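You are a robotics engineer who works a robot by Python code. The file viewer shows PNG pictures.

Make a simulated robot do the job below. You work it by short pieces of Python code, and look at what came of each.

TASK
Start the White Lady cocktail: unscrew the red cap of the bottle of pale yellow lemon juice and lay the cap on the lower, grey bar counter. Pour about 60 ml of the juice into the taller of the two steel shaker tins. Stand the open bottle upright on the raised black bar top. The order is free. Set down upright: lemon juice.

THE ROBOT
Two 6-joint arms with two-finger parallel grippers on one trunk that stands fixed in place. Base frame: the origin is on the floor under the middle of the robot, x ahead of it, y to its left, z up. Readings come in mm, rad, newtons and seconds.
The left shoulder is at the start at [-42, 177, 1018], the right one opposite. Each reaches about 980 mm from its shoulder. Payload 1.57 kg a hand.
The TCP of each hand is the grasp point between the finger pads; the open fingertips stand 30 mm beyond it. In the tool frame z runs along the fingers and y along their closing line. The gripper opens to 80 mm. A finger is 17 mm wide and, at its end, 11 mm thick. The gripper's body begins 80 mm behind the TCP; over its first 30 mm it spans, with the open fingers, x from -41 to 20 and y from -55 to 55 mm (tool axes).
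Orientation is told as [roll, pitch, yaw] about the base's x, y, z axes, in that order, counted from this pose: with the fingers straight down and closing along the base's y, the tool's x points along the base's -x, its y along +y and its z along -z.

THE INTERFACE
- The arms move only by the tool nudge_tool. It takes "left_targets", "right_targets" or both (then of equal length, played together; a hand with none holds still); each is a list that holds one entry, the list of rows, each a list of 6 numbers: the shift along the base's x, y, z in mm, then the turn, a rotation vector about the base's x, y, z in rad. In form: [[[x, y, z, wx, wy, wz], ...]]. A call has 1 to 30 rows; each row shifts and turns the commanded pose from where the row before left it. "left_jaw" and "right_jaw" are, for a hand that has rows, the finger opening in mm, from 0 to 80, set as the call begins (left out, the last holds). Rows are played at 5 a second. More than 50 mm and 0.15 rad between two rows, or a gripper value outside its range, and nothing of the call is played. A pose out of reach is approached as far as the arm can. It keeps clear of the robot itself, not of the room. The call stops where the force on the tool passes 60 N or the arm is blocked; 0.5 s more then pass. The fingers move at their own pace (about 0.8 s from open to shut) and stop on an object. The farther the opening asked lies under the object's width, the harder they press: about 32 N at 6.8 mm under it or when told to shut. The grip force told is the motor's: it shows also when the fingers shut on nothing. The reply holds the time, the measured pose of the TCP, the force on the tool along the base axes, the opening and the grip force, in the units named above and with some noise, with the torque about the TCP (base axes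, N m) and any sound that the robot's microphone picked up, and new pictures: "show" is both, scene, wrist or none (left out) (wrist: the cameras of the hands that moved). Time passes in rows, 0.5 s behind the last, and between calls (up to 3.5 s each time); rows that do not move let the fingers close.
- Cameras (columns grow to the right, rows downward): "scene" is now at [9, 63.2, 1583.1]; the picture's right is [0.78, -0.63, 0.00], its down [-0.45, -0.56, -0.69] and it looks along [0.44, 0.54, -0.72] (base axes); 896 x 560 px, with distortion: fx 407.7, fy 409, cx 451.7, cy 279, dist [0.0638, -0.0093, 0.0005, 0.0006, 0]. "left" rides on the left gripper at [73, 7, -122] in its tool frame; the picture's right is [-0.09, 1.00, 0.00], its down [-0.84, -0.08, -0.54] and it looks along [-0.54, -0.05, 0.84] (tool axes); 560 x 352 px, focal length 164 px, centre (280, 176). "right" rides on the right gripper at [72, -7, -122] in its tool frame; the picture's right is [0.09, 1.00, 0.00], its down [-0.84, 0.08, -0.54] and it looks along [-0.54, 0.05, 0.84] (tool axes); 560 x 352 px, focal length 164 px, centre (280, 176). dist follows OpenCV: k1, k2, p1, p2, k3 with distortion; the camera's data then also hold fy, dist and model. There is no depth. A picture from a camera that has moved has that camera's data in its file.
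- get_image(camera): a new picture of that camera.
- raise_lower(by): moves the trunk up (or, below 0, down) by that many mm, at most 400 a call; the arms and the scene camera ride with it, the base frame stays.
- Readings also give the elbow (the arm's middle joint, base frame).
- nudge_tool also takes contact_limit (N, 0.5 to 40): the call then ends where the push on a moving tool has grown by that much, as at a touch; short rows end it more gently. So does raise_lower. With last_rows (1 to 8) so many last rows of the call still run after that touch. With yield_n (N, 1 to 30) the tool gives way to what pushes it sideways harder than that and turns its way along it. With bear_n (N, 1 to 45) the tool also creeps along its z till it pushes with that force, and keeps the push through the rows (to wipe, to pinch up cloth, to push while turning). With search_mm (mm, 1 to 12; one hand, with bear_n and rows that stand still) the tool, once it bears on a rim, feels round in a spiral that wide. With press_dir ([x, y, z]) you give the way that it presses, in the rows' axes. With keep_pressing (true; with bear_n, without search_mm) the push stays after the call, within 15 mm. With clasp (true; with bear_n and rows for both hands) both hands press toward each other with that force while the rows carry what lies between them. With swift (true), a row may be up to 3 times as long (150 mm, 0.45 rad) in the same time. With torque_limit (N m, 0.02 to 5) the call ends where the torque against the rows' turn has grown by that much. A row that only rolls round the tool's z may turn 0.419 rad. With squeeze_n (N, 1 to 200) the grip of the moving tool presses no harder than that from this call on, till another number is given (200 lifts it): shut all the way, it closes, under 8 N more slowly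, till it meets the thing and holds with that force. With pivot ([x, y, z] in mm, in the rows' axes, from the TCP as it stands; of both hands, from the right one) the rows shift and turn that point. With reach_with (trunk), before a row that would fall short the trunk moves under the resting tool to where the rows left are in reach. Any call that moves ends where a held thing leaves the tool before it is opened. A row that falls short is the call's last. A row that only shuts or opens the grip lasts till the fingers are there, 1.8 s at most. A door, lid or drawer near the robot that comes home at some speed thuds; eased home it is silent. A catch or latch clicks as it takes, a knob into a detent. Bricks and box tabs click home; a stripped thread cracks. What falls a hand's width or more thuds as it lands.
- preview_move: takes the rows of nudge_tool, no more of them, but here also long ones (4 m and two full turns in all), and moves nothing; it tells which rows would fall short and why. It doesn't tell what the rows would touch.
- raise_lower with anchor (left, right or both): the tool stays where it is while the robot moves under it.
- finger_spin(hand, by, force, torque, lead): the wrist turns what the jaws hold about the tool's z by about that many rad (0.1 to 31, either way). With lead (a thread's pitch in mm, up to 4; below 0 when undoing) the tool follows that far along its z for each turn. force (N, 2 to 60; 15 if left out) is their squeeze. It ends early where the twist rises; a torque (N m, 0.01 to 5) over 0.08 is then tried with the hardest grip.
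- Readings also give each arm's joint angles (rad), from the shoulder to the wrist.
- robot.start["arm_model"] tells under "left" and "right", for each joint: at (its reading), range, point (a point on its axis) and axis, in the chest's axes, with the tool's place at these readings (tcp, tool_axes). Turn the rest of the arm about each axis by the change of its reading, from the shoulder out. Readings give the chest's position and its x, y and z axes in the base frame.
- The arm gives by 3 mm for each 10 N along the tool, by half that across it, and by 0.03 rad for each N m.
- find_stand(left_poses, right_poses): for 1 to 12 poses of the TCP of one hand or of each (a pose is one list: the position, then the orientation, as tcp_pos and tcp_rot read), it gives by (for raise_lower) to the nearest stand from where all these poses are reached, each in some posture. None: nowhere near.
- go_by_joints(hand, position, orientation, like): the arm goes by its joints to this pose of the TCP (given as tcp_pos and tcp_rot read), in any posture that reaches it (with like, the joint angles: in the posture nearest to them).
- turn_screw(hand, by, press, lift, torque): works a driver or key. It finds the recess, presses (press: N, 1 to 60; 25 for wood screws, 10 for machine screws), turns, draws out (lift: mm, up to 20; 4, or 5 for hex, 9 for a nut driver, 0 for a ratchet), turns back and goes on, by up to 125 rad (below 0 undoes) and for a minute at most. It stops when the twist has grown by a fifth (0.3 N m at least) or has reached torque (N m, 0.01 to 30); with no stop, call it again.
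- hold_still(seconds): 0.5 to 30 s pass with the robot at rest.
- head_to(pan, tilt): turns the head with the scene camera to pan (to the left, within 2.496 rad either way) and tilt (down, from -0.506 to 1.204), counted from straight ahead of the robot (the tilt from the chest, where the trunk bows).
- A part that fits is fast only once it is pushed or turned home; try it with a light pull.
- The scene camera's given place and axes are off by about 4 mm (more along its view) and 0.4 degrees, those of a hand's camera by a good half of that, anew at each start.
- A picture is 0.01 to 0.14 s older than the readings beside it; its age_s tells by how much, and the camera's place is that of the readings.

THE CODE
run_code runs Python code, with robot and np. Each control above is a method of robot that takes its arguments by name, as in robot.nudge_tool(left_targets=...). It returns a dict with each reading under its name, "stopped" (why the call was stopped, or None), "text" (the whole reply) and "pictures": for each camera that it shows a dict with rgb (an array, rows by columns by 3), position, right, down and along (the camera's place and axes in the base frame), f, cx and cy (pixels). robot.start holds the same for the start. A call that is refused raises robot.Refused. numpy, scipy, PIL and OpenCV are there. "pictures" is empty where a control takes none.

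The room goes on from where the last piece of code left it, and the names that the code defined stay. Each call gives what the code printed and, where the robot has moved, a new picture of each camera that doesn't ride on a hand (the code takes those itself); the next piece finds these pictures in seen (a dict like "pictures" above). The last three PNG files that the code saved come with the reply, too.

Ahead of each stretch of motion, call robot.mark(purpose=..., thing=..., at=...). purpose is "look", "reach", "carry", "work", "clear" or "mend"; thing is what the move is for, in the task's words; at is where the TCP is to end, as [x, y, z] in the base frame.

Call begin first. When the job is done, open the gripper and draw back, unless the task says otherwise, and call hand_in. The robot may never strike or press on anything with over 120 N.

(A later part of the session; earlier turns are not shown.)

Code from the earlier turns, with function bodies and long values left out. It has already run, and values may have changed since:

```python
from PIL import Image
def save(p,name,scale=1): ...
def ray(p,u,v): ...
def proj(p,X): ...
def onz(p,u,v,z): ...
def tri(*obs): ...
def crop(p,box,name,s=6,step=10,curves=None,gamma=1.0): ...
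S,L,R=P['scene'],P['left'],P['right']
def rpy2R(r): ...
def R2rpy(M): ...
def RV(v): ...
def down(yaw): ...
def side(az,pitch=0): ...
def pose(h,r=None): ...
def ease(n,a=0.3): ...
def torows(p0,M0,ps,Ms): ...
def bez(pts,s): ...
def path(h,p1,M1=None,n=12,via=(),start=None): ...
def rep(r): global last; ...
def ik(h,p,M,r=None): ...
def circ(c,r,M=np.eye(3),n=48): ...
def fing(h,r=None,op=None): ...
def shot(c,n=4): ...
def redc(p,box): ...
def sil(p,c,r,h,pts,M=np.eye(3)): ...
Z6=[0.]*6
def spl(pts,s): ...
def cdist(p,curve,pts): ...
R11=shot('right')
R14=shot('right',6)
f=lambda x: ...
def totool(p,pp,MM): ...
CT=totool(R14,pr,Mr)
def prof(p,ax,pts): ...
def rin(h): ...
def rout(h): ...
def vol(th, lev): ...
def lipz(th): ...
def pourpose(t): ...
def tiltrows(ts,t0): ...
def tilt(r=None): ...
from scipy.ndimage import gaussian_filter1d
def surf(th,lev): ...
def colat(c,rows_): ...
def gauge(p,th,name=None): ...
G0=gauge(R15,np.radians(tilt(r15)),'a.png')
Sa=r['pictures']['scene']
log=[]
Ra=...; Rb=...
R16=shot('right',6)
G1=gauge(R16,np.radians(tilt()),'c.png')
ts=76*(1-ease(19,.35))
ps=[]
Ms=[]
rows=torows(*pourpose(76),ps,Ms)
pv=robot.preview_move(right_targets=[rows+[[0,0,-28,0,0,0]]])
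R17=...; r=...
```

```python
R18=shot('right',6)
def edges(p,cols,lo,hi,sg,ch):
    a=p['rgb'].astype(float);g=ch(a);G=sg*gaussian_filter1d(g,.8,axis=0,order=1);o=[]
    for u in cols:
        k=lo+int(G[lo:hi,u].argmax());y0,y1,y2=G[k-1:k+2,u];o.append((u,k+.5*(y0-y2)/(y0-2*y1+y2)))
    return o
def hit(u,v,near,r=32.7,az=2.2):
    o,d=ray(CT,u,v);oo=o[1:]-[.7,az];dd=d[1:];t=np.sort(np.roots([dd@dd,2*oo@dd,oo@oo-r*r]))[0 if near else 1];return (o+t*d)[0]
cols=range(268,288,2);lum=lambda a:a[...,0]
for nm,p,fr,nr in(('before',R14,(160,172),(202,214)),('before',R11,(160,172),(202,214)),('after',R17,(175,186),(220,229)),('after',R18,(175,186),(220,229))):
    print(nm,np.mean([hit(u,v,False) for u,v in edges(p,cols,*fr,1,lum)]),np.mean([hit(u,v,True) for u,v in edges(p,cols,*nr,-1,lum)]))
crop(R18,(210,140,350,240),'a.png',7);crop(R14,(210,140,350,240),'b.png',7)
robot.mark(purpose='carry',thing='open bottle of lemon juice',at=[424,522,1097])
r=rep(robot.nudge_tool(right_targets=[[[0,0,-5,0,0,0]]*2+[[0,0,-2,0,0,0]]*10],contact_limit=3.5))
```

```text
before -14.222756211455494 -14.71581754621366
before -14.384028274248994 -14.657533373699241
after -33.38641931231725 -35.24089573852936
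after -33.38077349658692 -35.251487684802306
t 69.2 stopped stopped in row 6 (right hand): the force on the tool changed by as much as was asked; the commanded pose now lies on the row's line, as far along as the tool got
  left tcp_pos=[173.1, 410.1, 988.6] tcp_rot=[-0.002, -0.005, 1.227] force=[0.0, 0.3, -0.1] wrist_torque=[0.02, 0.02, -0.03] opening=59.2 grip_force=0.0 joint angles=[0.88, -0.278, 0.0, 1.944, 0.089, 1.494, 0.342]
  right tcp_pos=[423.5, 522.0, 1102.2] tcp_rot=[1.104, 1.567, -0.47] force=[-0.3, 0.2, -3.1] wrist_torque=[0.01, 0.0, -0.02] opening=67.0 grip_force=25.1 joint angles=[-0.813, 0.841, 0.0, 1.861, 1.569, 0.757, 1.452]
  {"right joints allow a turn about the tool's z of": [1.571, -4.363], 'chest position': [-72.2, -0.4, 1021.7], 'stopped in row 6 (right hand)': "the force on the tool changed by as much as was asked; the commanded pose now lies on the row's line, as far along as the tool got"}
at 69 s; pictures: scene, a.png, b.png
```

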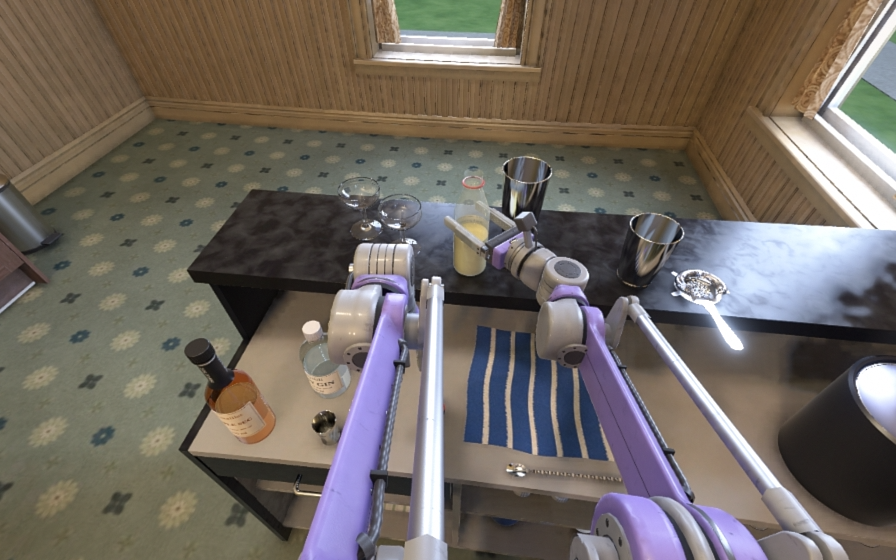

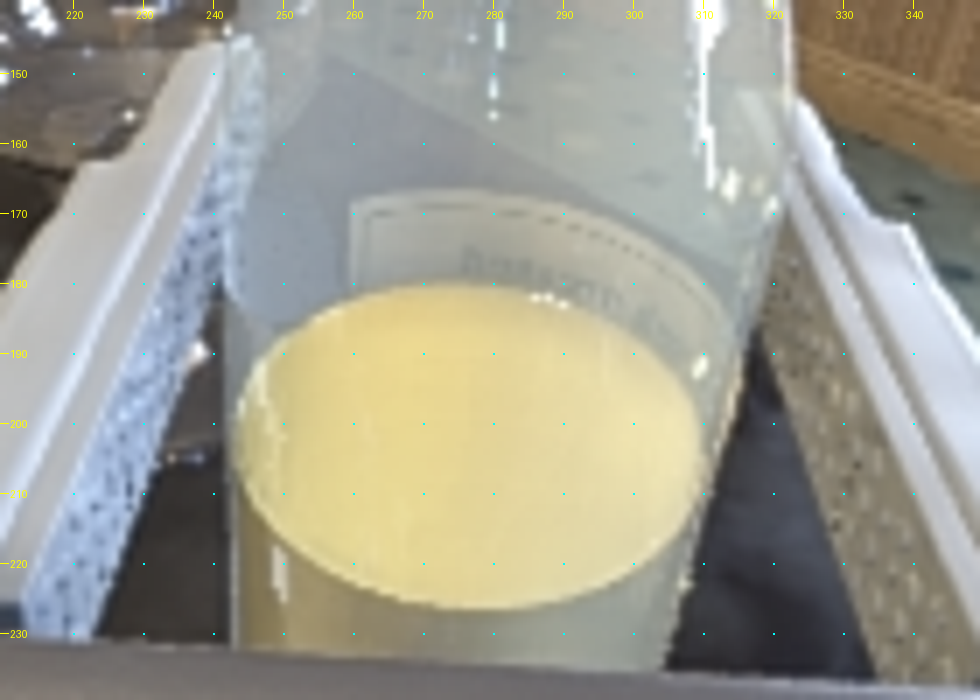

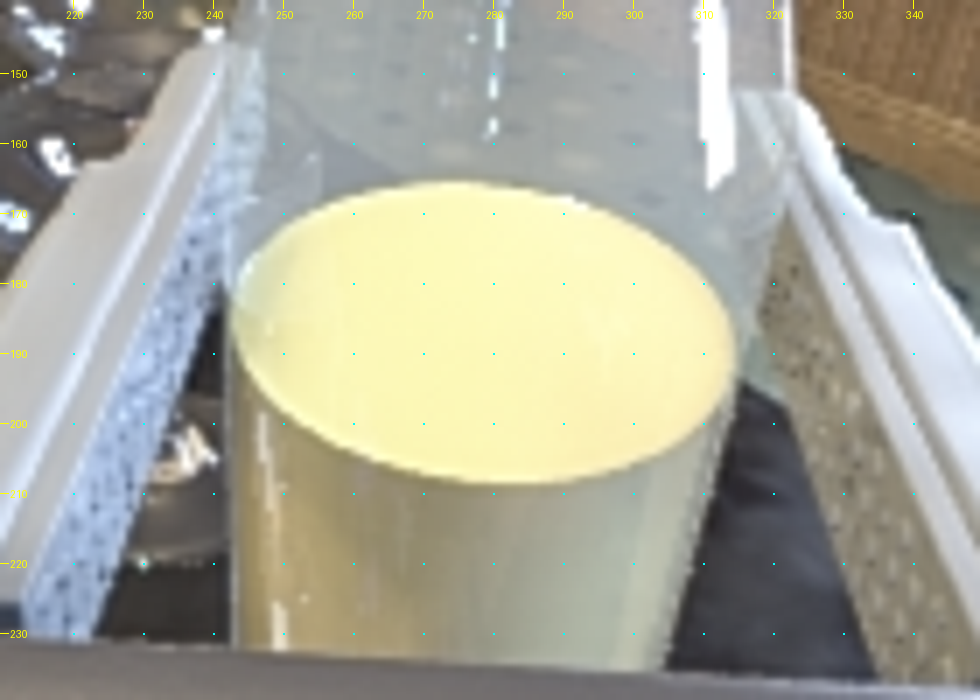

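```python
r=rep(robot.nudge_tool(right_targets=[[[0,0,-.8,0,0,0]]*9],contact_limit=4.5))
print(r['text'])
S19=shot('scene');L19=shot('left')
crop(S19,(420,200,560,310),'a.png',7,gamma=.7);crop(L19,(0,220,200,352),'b.png',5)
```

```text
t 70.4 stopped stopped in row 3 (right hand): the force on the tool changed by as much as was asked; the commanded pose now lies on the row's line, as far along as the tool got
  left tcp_pos=[173.1, 410.1, 988.6] tcp_rot=[-0.002, -0.005, 1.227] force=[0.7, -0.1, 0.4] wrist_torque=[0.0, -0.01, 0.0] opening=59.2 grip_force=0.0 joint angles=[0.88, -0.278, 0.0, 1.944, 0.089, 1.494, 0.342]
  right tcp_pos=[423.7, 522.1, 1102.2] tcp_rot=[1.09, 1.567, -0.483] force=[-0.6, -0.9, -2.7] wrist_torque=[0.0, 0.0, -0.01] opening=67.0 grip_force=24.9 joint angles=[-0.813, 0.841, 0.0, 1.861, 1.569, 0.757, 1.452]
  {"right joints allow a turn about the tool's z of": [1.571, -4.363], 'chest position': [-72.2, -0.4, 1021.7], 'stopped in row 3 (right hand)': "the force on the tool changed by as much as was asked; the commanded pose now lies on the row's line, as far along as the tool got"}
time_s: 70.4
left_tcp_pos: [173.1, 410.1, 988.6]
left_tcp_rot: [-0.002, -0.005, 1.227]
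left_force: [0.7, -0.1, 0.4]
left_wrist_torque: [0.0, -0.01, 0.0]
left_opening: 59.2
left_grip_force: 0.0
left_joint angles: [0.88, -0.278, 0.0, 1.944, 0.089, 1.494, 0.342]
left_elbow: [-61.8, 102.9, 1352.1]
right_tcp_pos: [423.7, 522.1, 1102.2]
right_tcp_rot: [1.09, 1.567, -0.483]
right_force: [-0.6, -0.9, -2.7]
right_wrist_torque: [0.0, 0.0, -0.01]
right_opening: 67.0
right_grip_force: 24.9
right_joint angles: [-0.813, 0.841, 0.0, 1.861, 1.569, 0.757, 1.452]
right_elbow: [160.2, 6.7, 1226.5]
right joints allow a turn about the tool's z of: [1.571, -4.363]
trunk travel left (down, up): [-298.0, 30.0]
chest position: [-72.2, -0.4, 1021.7]
chest axes: [[0.9932, 0.0, -0.1168], [0.0, 1.0, 0.0], [0.1168, 0.0, 0.9932]]
head pan, tilt: [0.89, 0.806]
stopped in row 3 (right hand): the force on the tool changed by as much as was asked; the commanded pose now lies on the row's line, as far along as the tool got
at 70 s; pictures: scene, a.png, b.png
```

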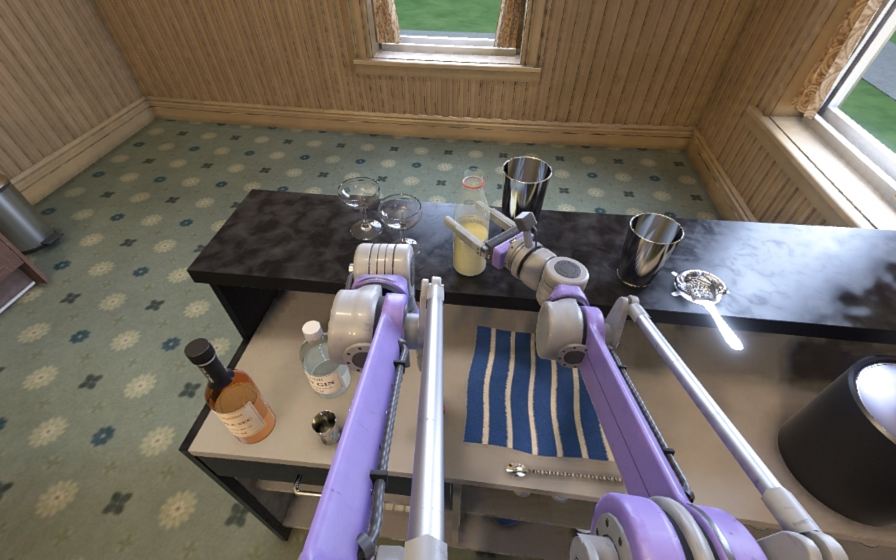

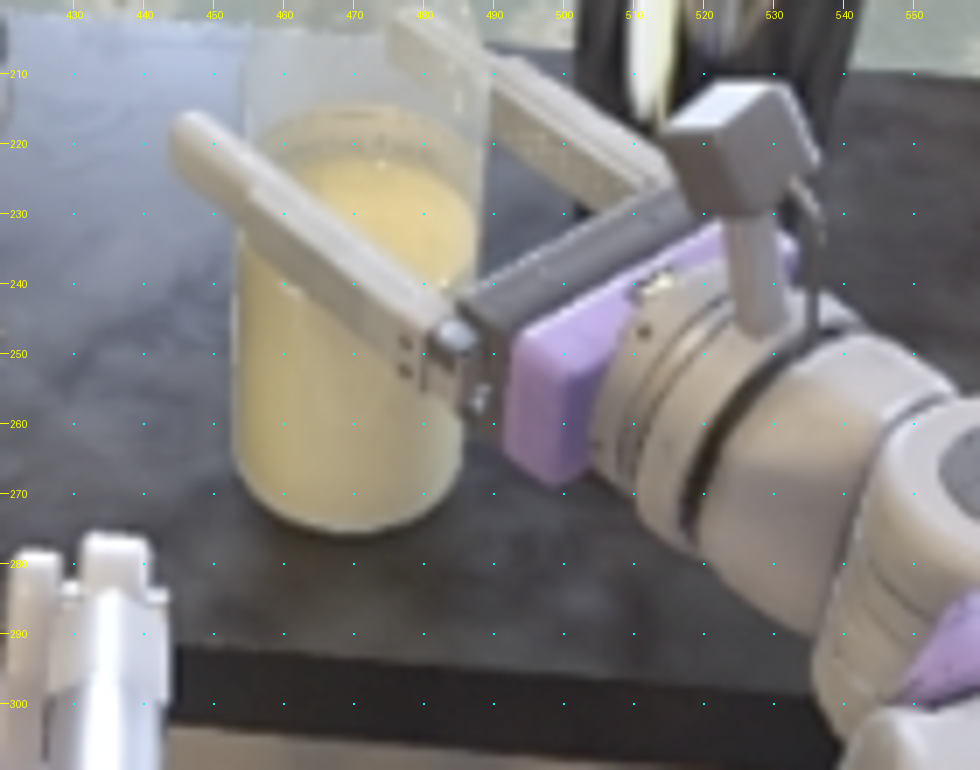

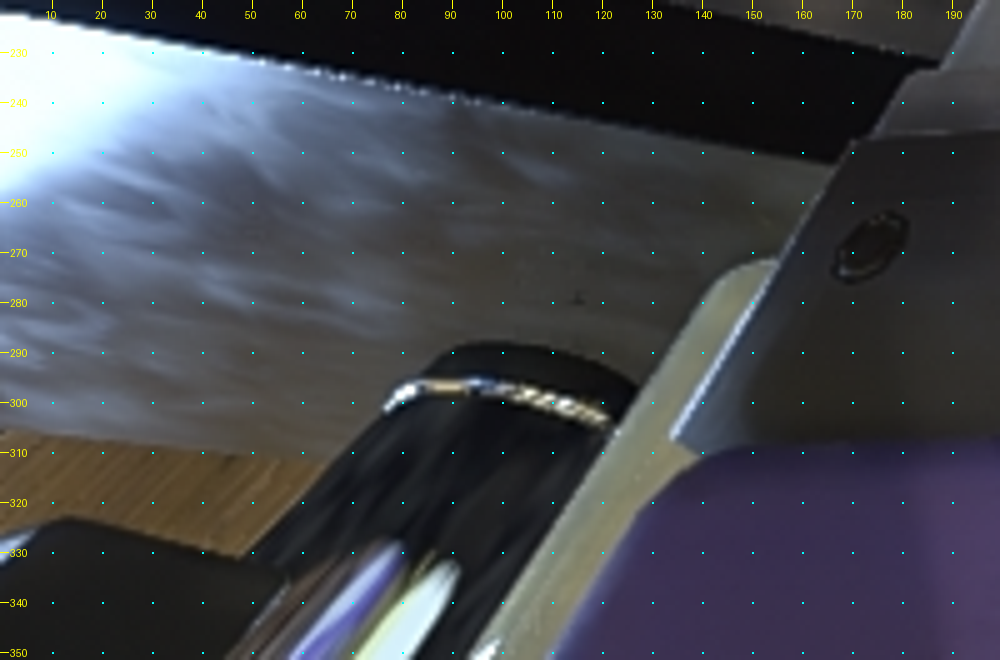

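```python
robot.mark(purpose='clear',thing='open bottle of lemon juice',at=[420,320,1125])
r=rep(robot.nudge_tool(right_targets=[[Z6]],right_jaw=80))
p,M=pose('right')
rows=path('right',[420,320,1125],M,11,via=[p-130*M[:,2]])
pv=robot.preview_move(right_targets=[rows]);print(pv['text'])
if r['right_opening']>78 and 'every row' in pv['text']:
    r=rep(robot.nudge_tool(right_targets=[rows]))
R20=shot('right');S20=shot('scene');L20=shot('left')
save(R20,'a.png',2);save(L20,'b.png',2)
a=np.vstack([S['rgb'][140:310,320:760],S20['rgb'][140:310,320:760]]);Image.fromarray(a).resize((1320,1020),Image.BICUBIC).save('c.png')
```

```text
t 70.9 stopped None
  left tcp_pos=[172.9, 410.0, 988.6] tcp_rot=[-0.002, -0.005, 1.227] force=[0.1, -0.8, 0.1] wrist_torque=[0.01, 0.0, 0.01] opening=59.2 grip_force=0.1 joint angles=[0.88, -0.278, 0.0, 1.944, 0.089, 1.494, 0.342]
  right tcp_pos=[423.6, 522.0, 1102.4] tcp_rot=[1.108, 1.566, -0.463] force=[-0.9, -0.2, 0.5] wrist_torque=[0.03, 0.04, 0.01] opening=80.0 grip_force=0.0 joint angles=[-0.813, 0.841, 0.0, 1.861, 1.569, 0.757, 1.452]
  {"right joints allow a turn about the tool's z of": [1.571, -4.363], 'chest position': [-72.2, -0.4, 1021.7]}
every row is in reach
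t 73.6 stopped None
  left tcp_pos=[173.0, 410.0, 988.6] tcp_rot=[-0.002, -0.005, 1.227] force=[0.1, 0.1, -0.5] wrist_torque=[-0.01, -0.01, 0.01] opening=59.2 grip_force=0.1 joint angles=[0.88, -0.278, 0.0, 1.944, 0.089, 1.494, 0.342]
  right tcp_pos=[419.1, 320.2, 1124.9] tcp_rot=[1.032, 1.568, -0.537] force=[-1.0, 0.4, 0.5] wrist_torque=[0.01, 0.0, 0.0] opening=80.0 grip_force=0.1 joint angles=[-0.557, 0.442, 0.0, 2.066, 1.569, 1.012, 1.452]
  {"right joints allow a turn about the tool's z of": [1.571, -4.363], 'chest position': [-72.3, -0.4, 1021.7]}
at 74 s; pictures: scene, a.png, b.png, c.png
```

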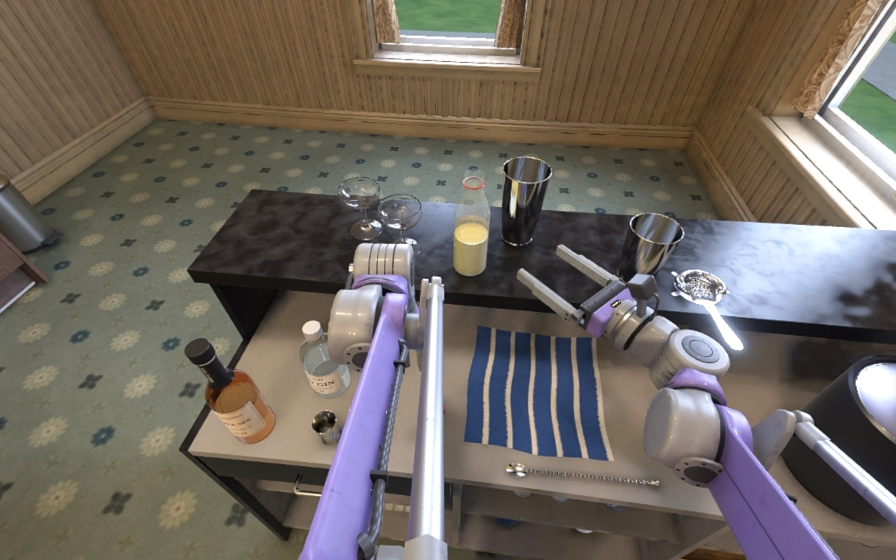

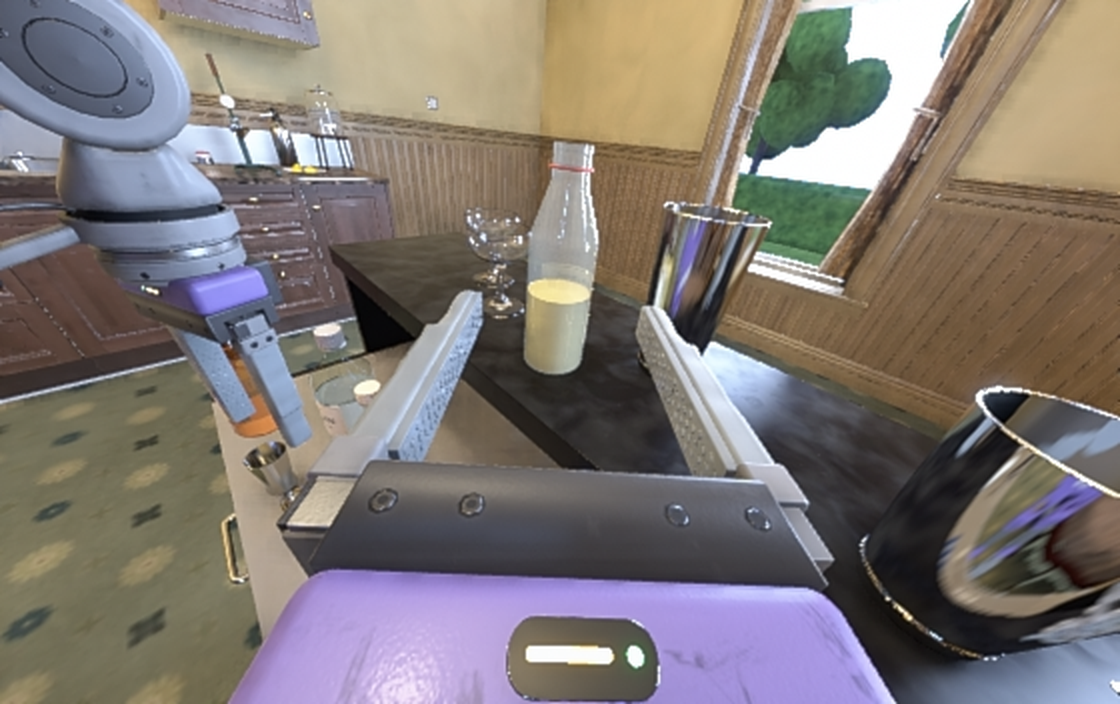

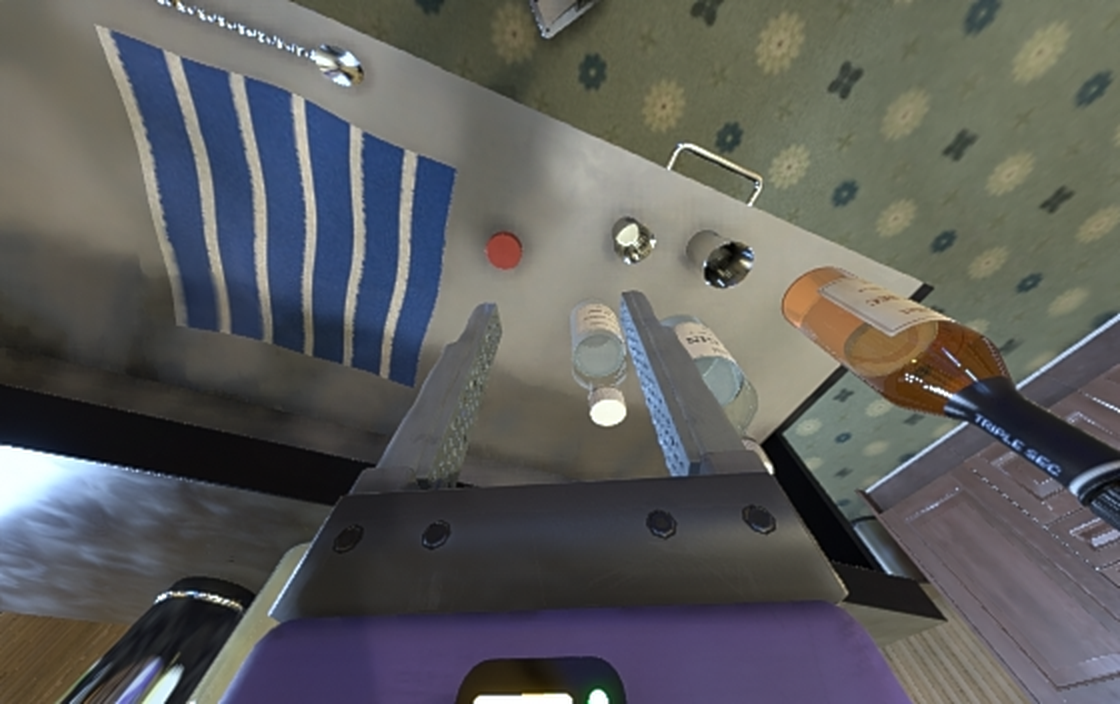

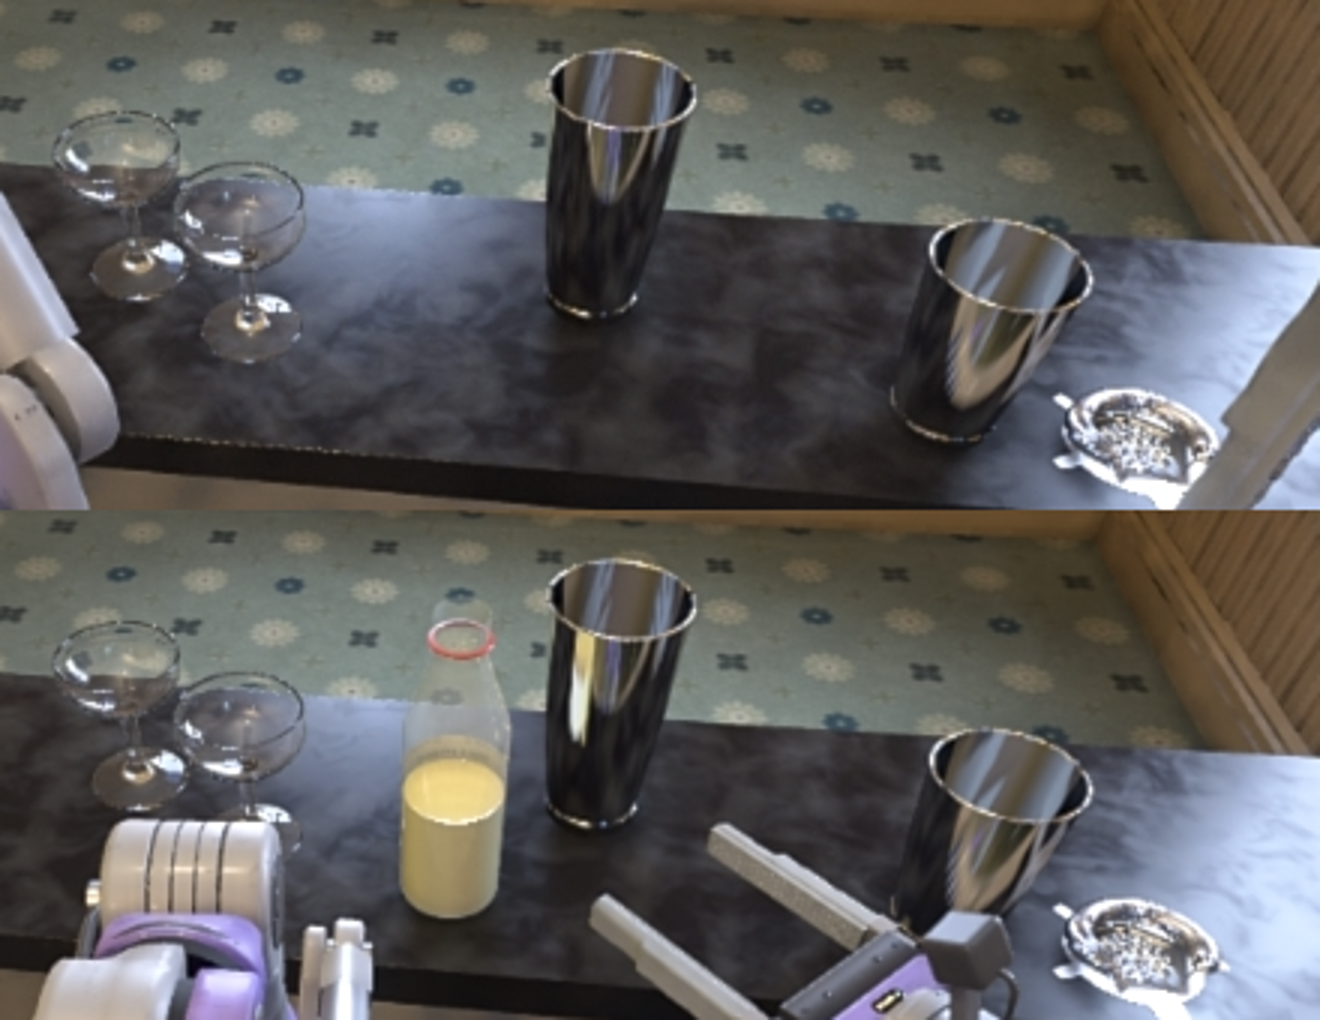

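Request:
hand_in()

```text
Handed in.
```

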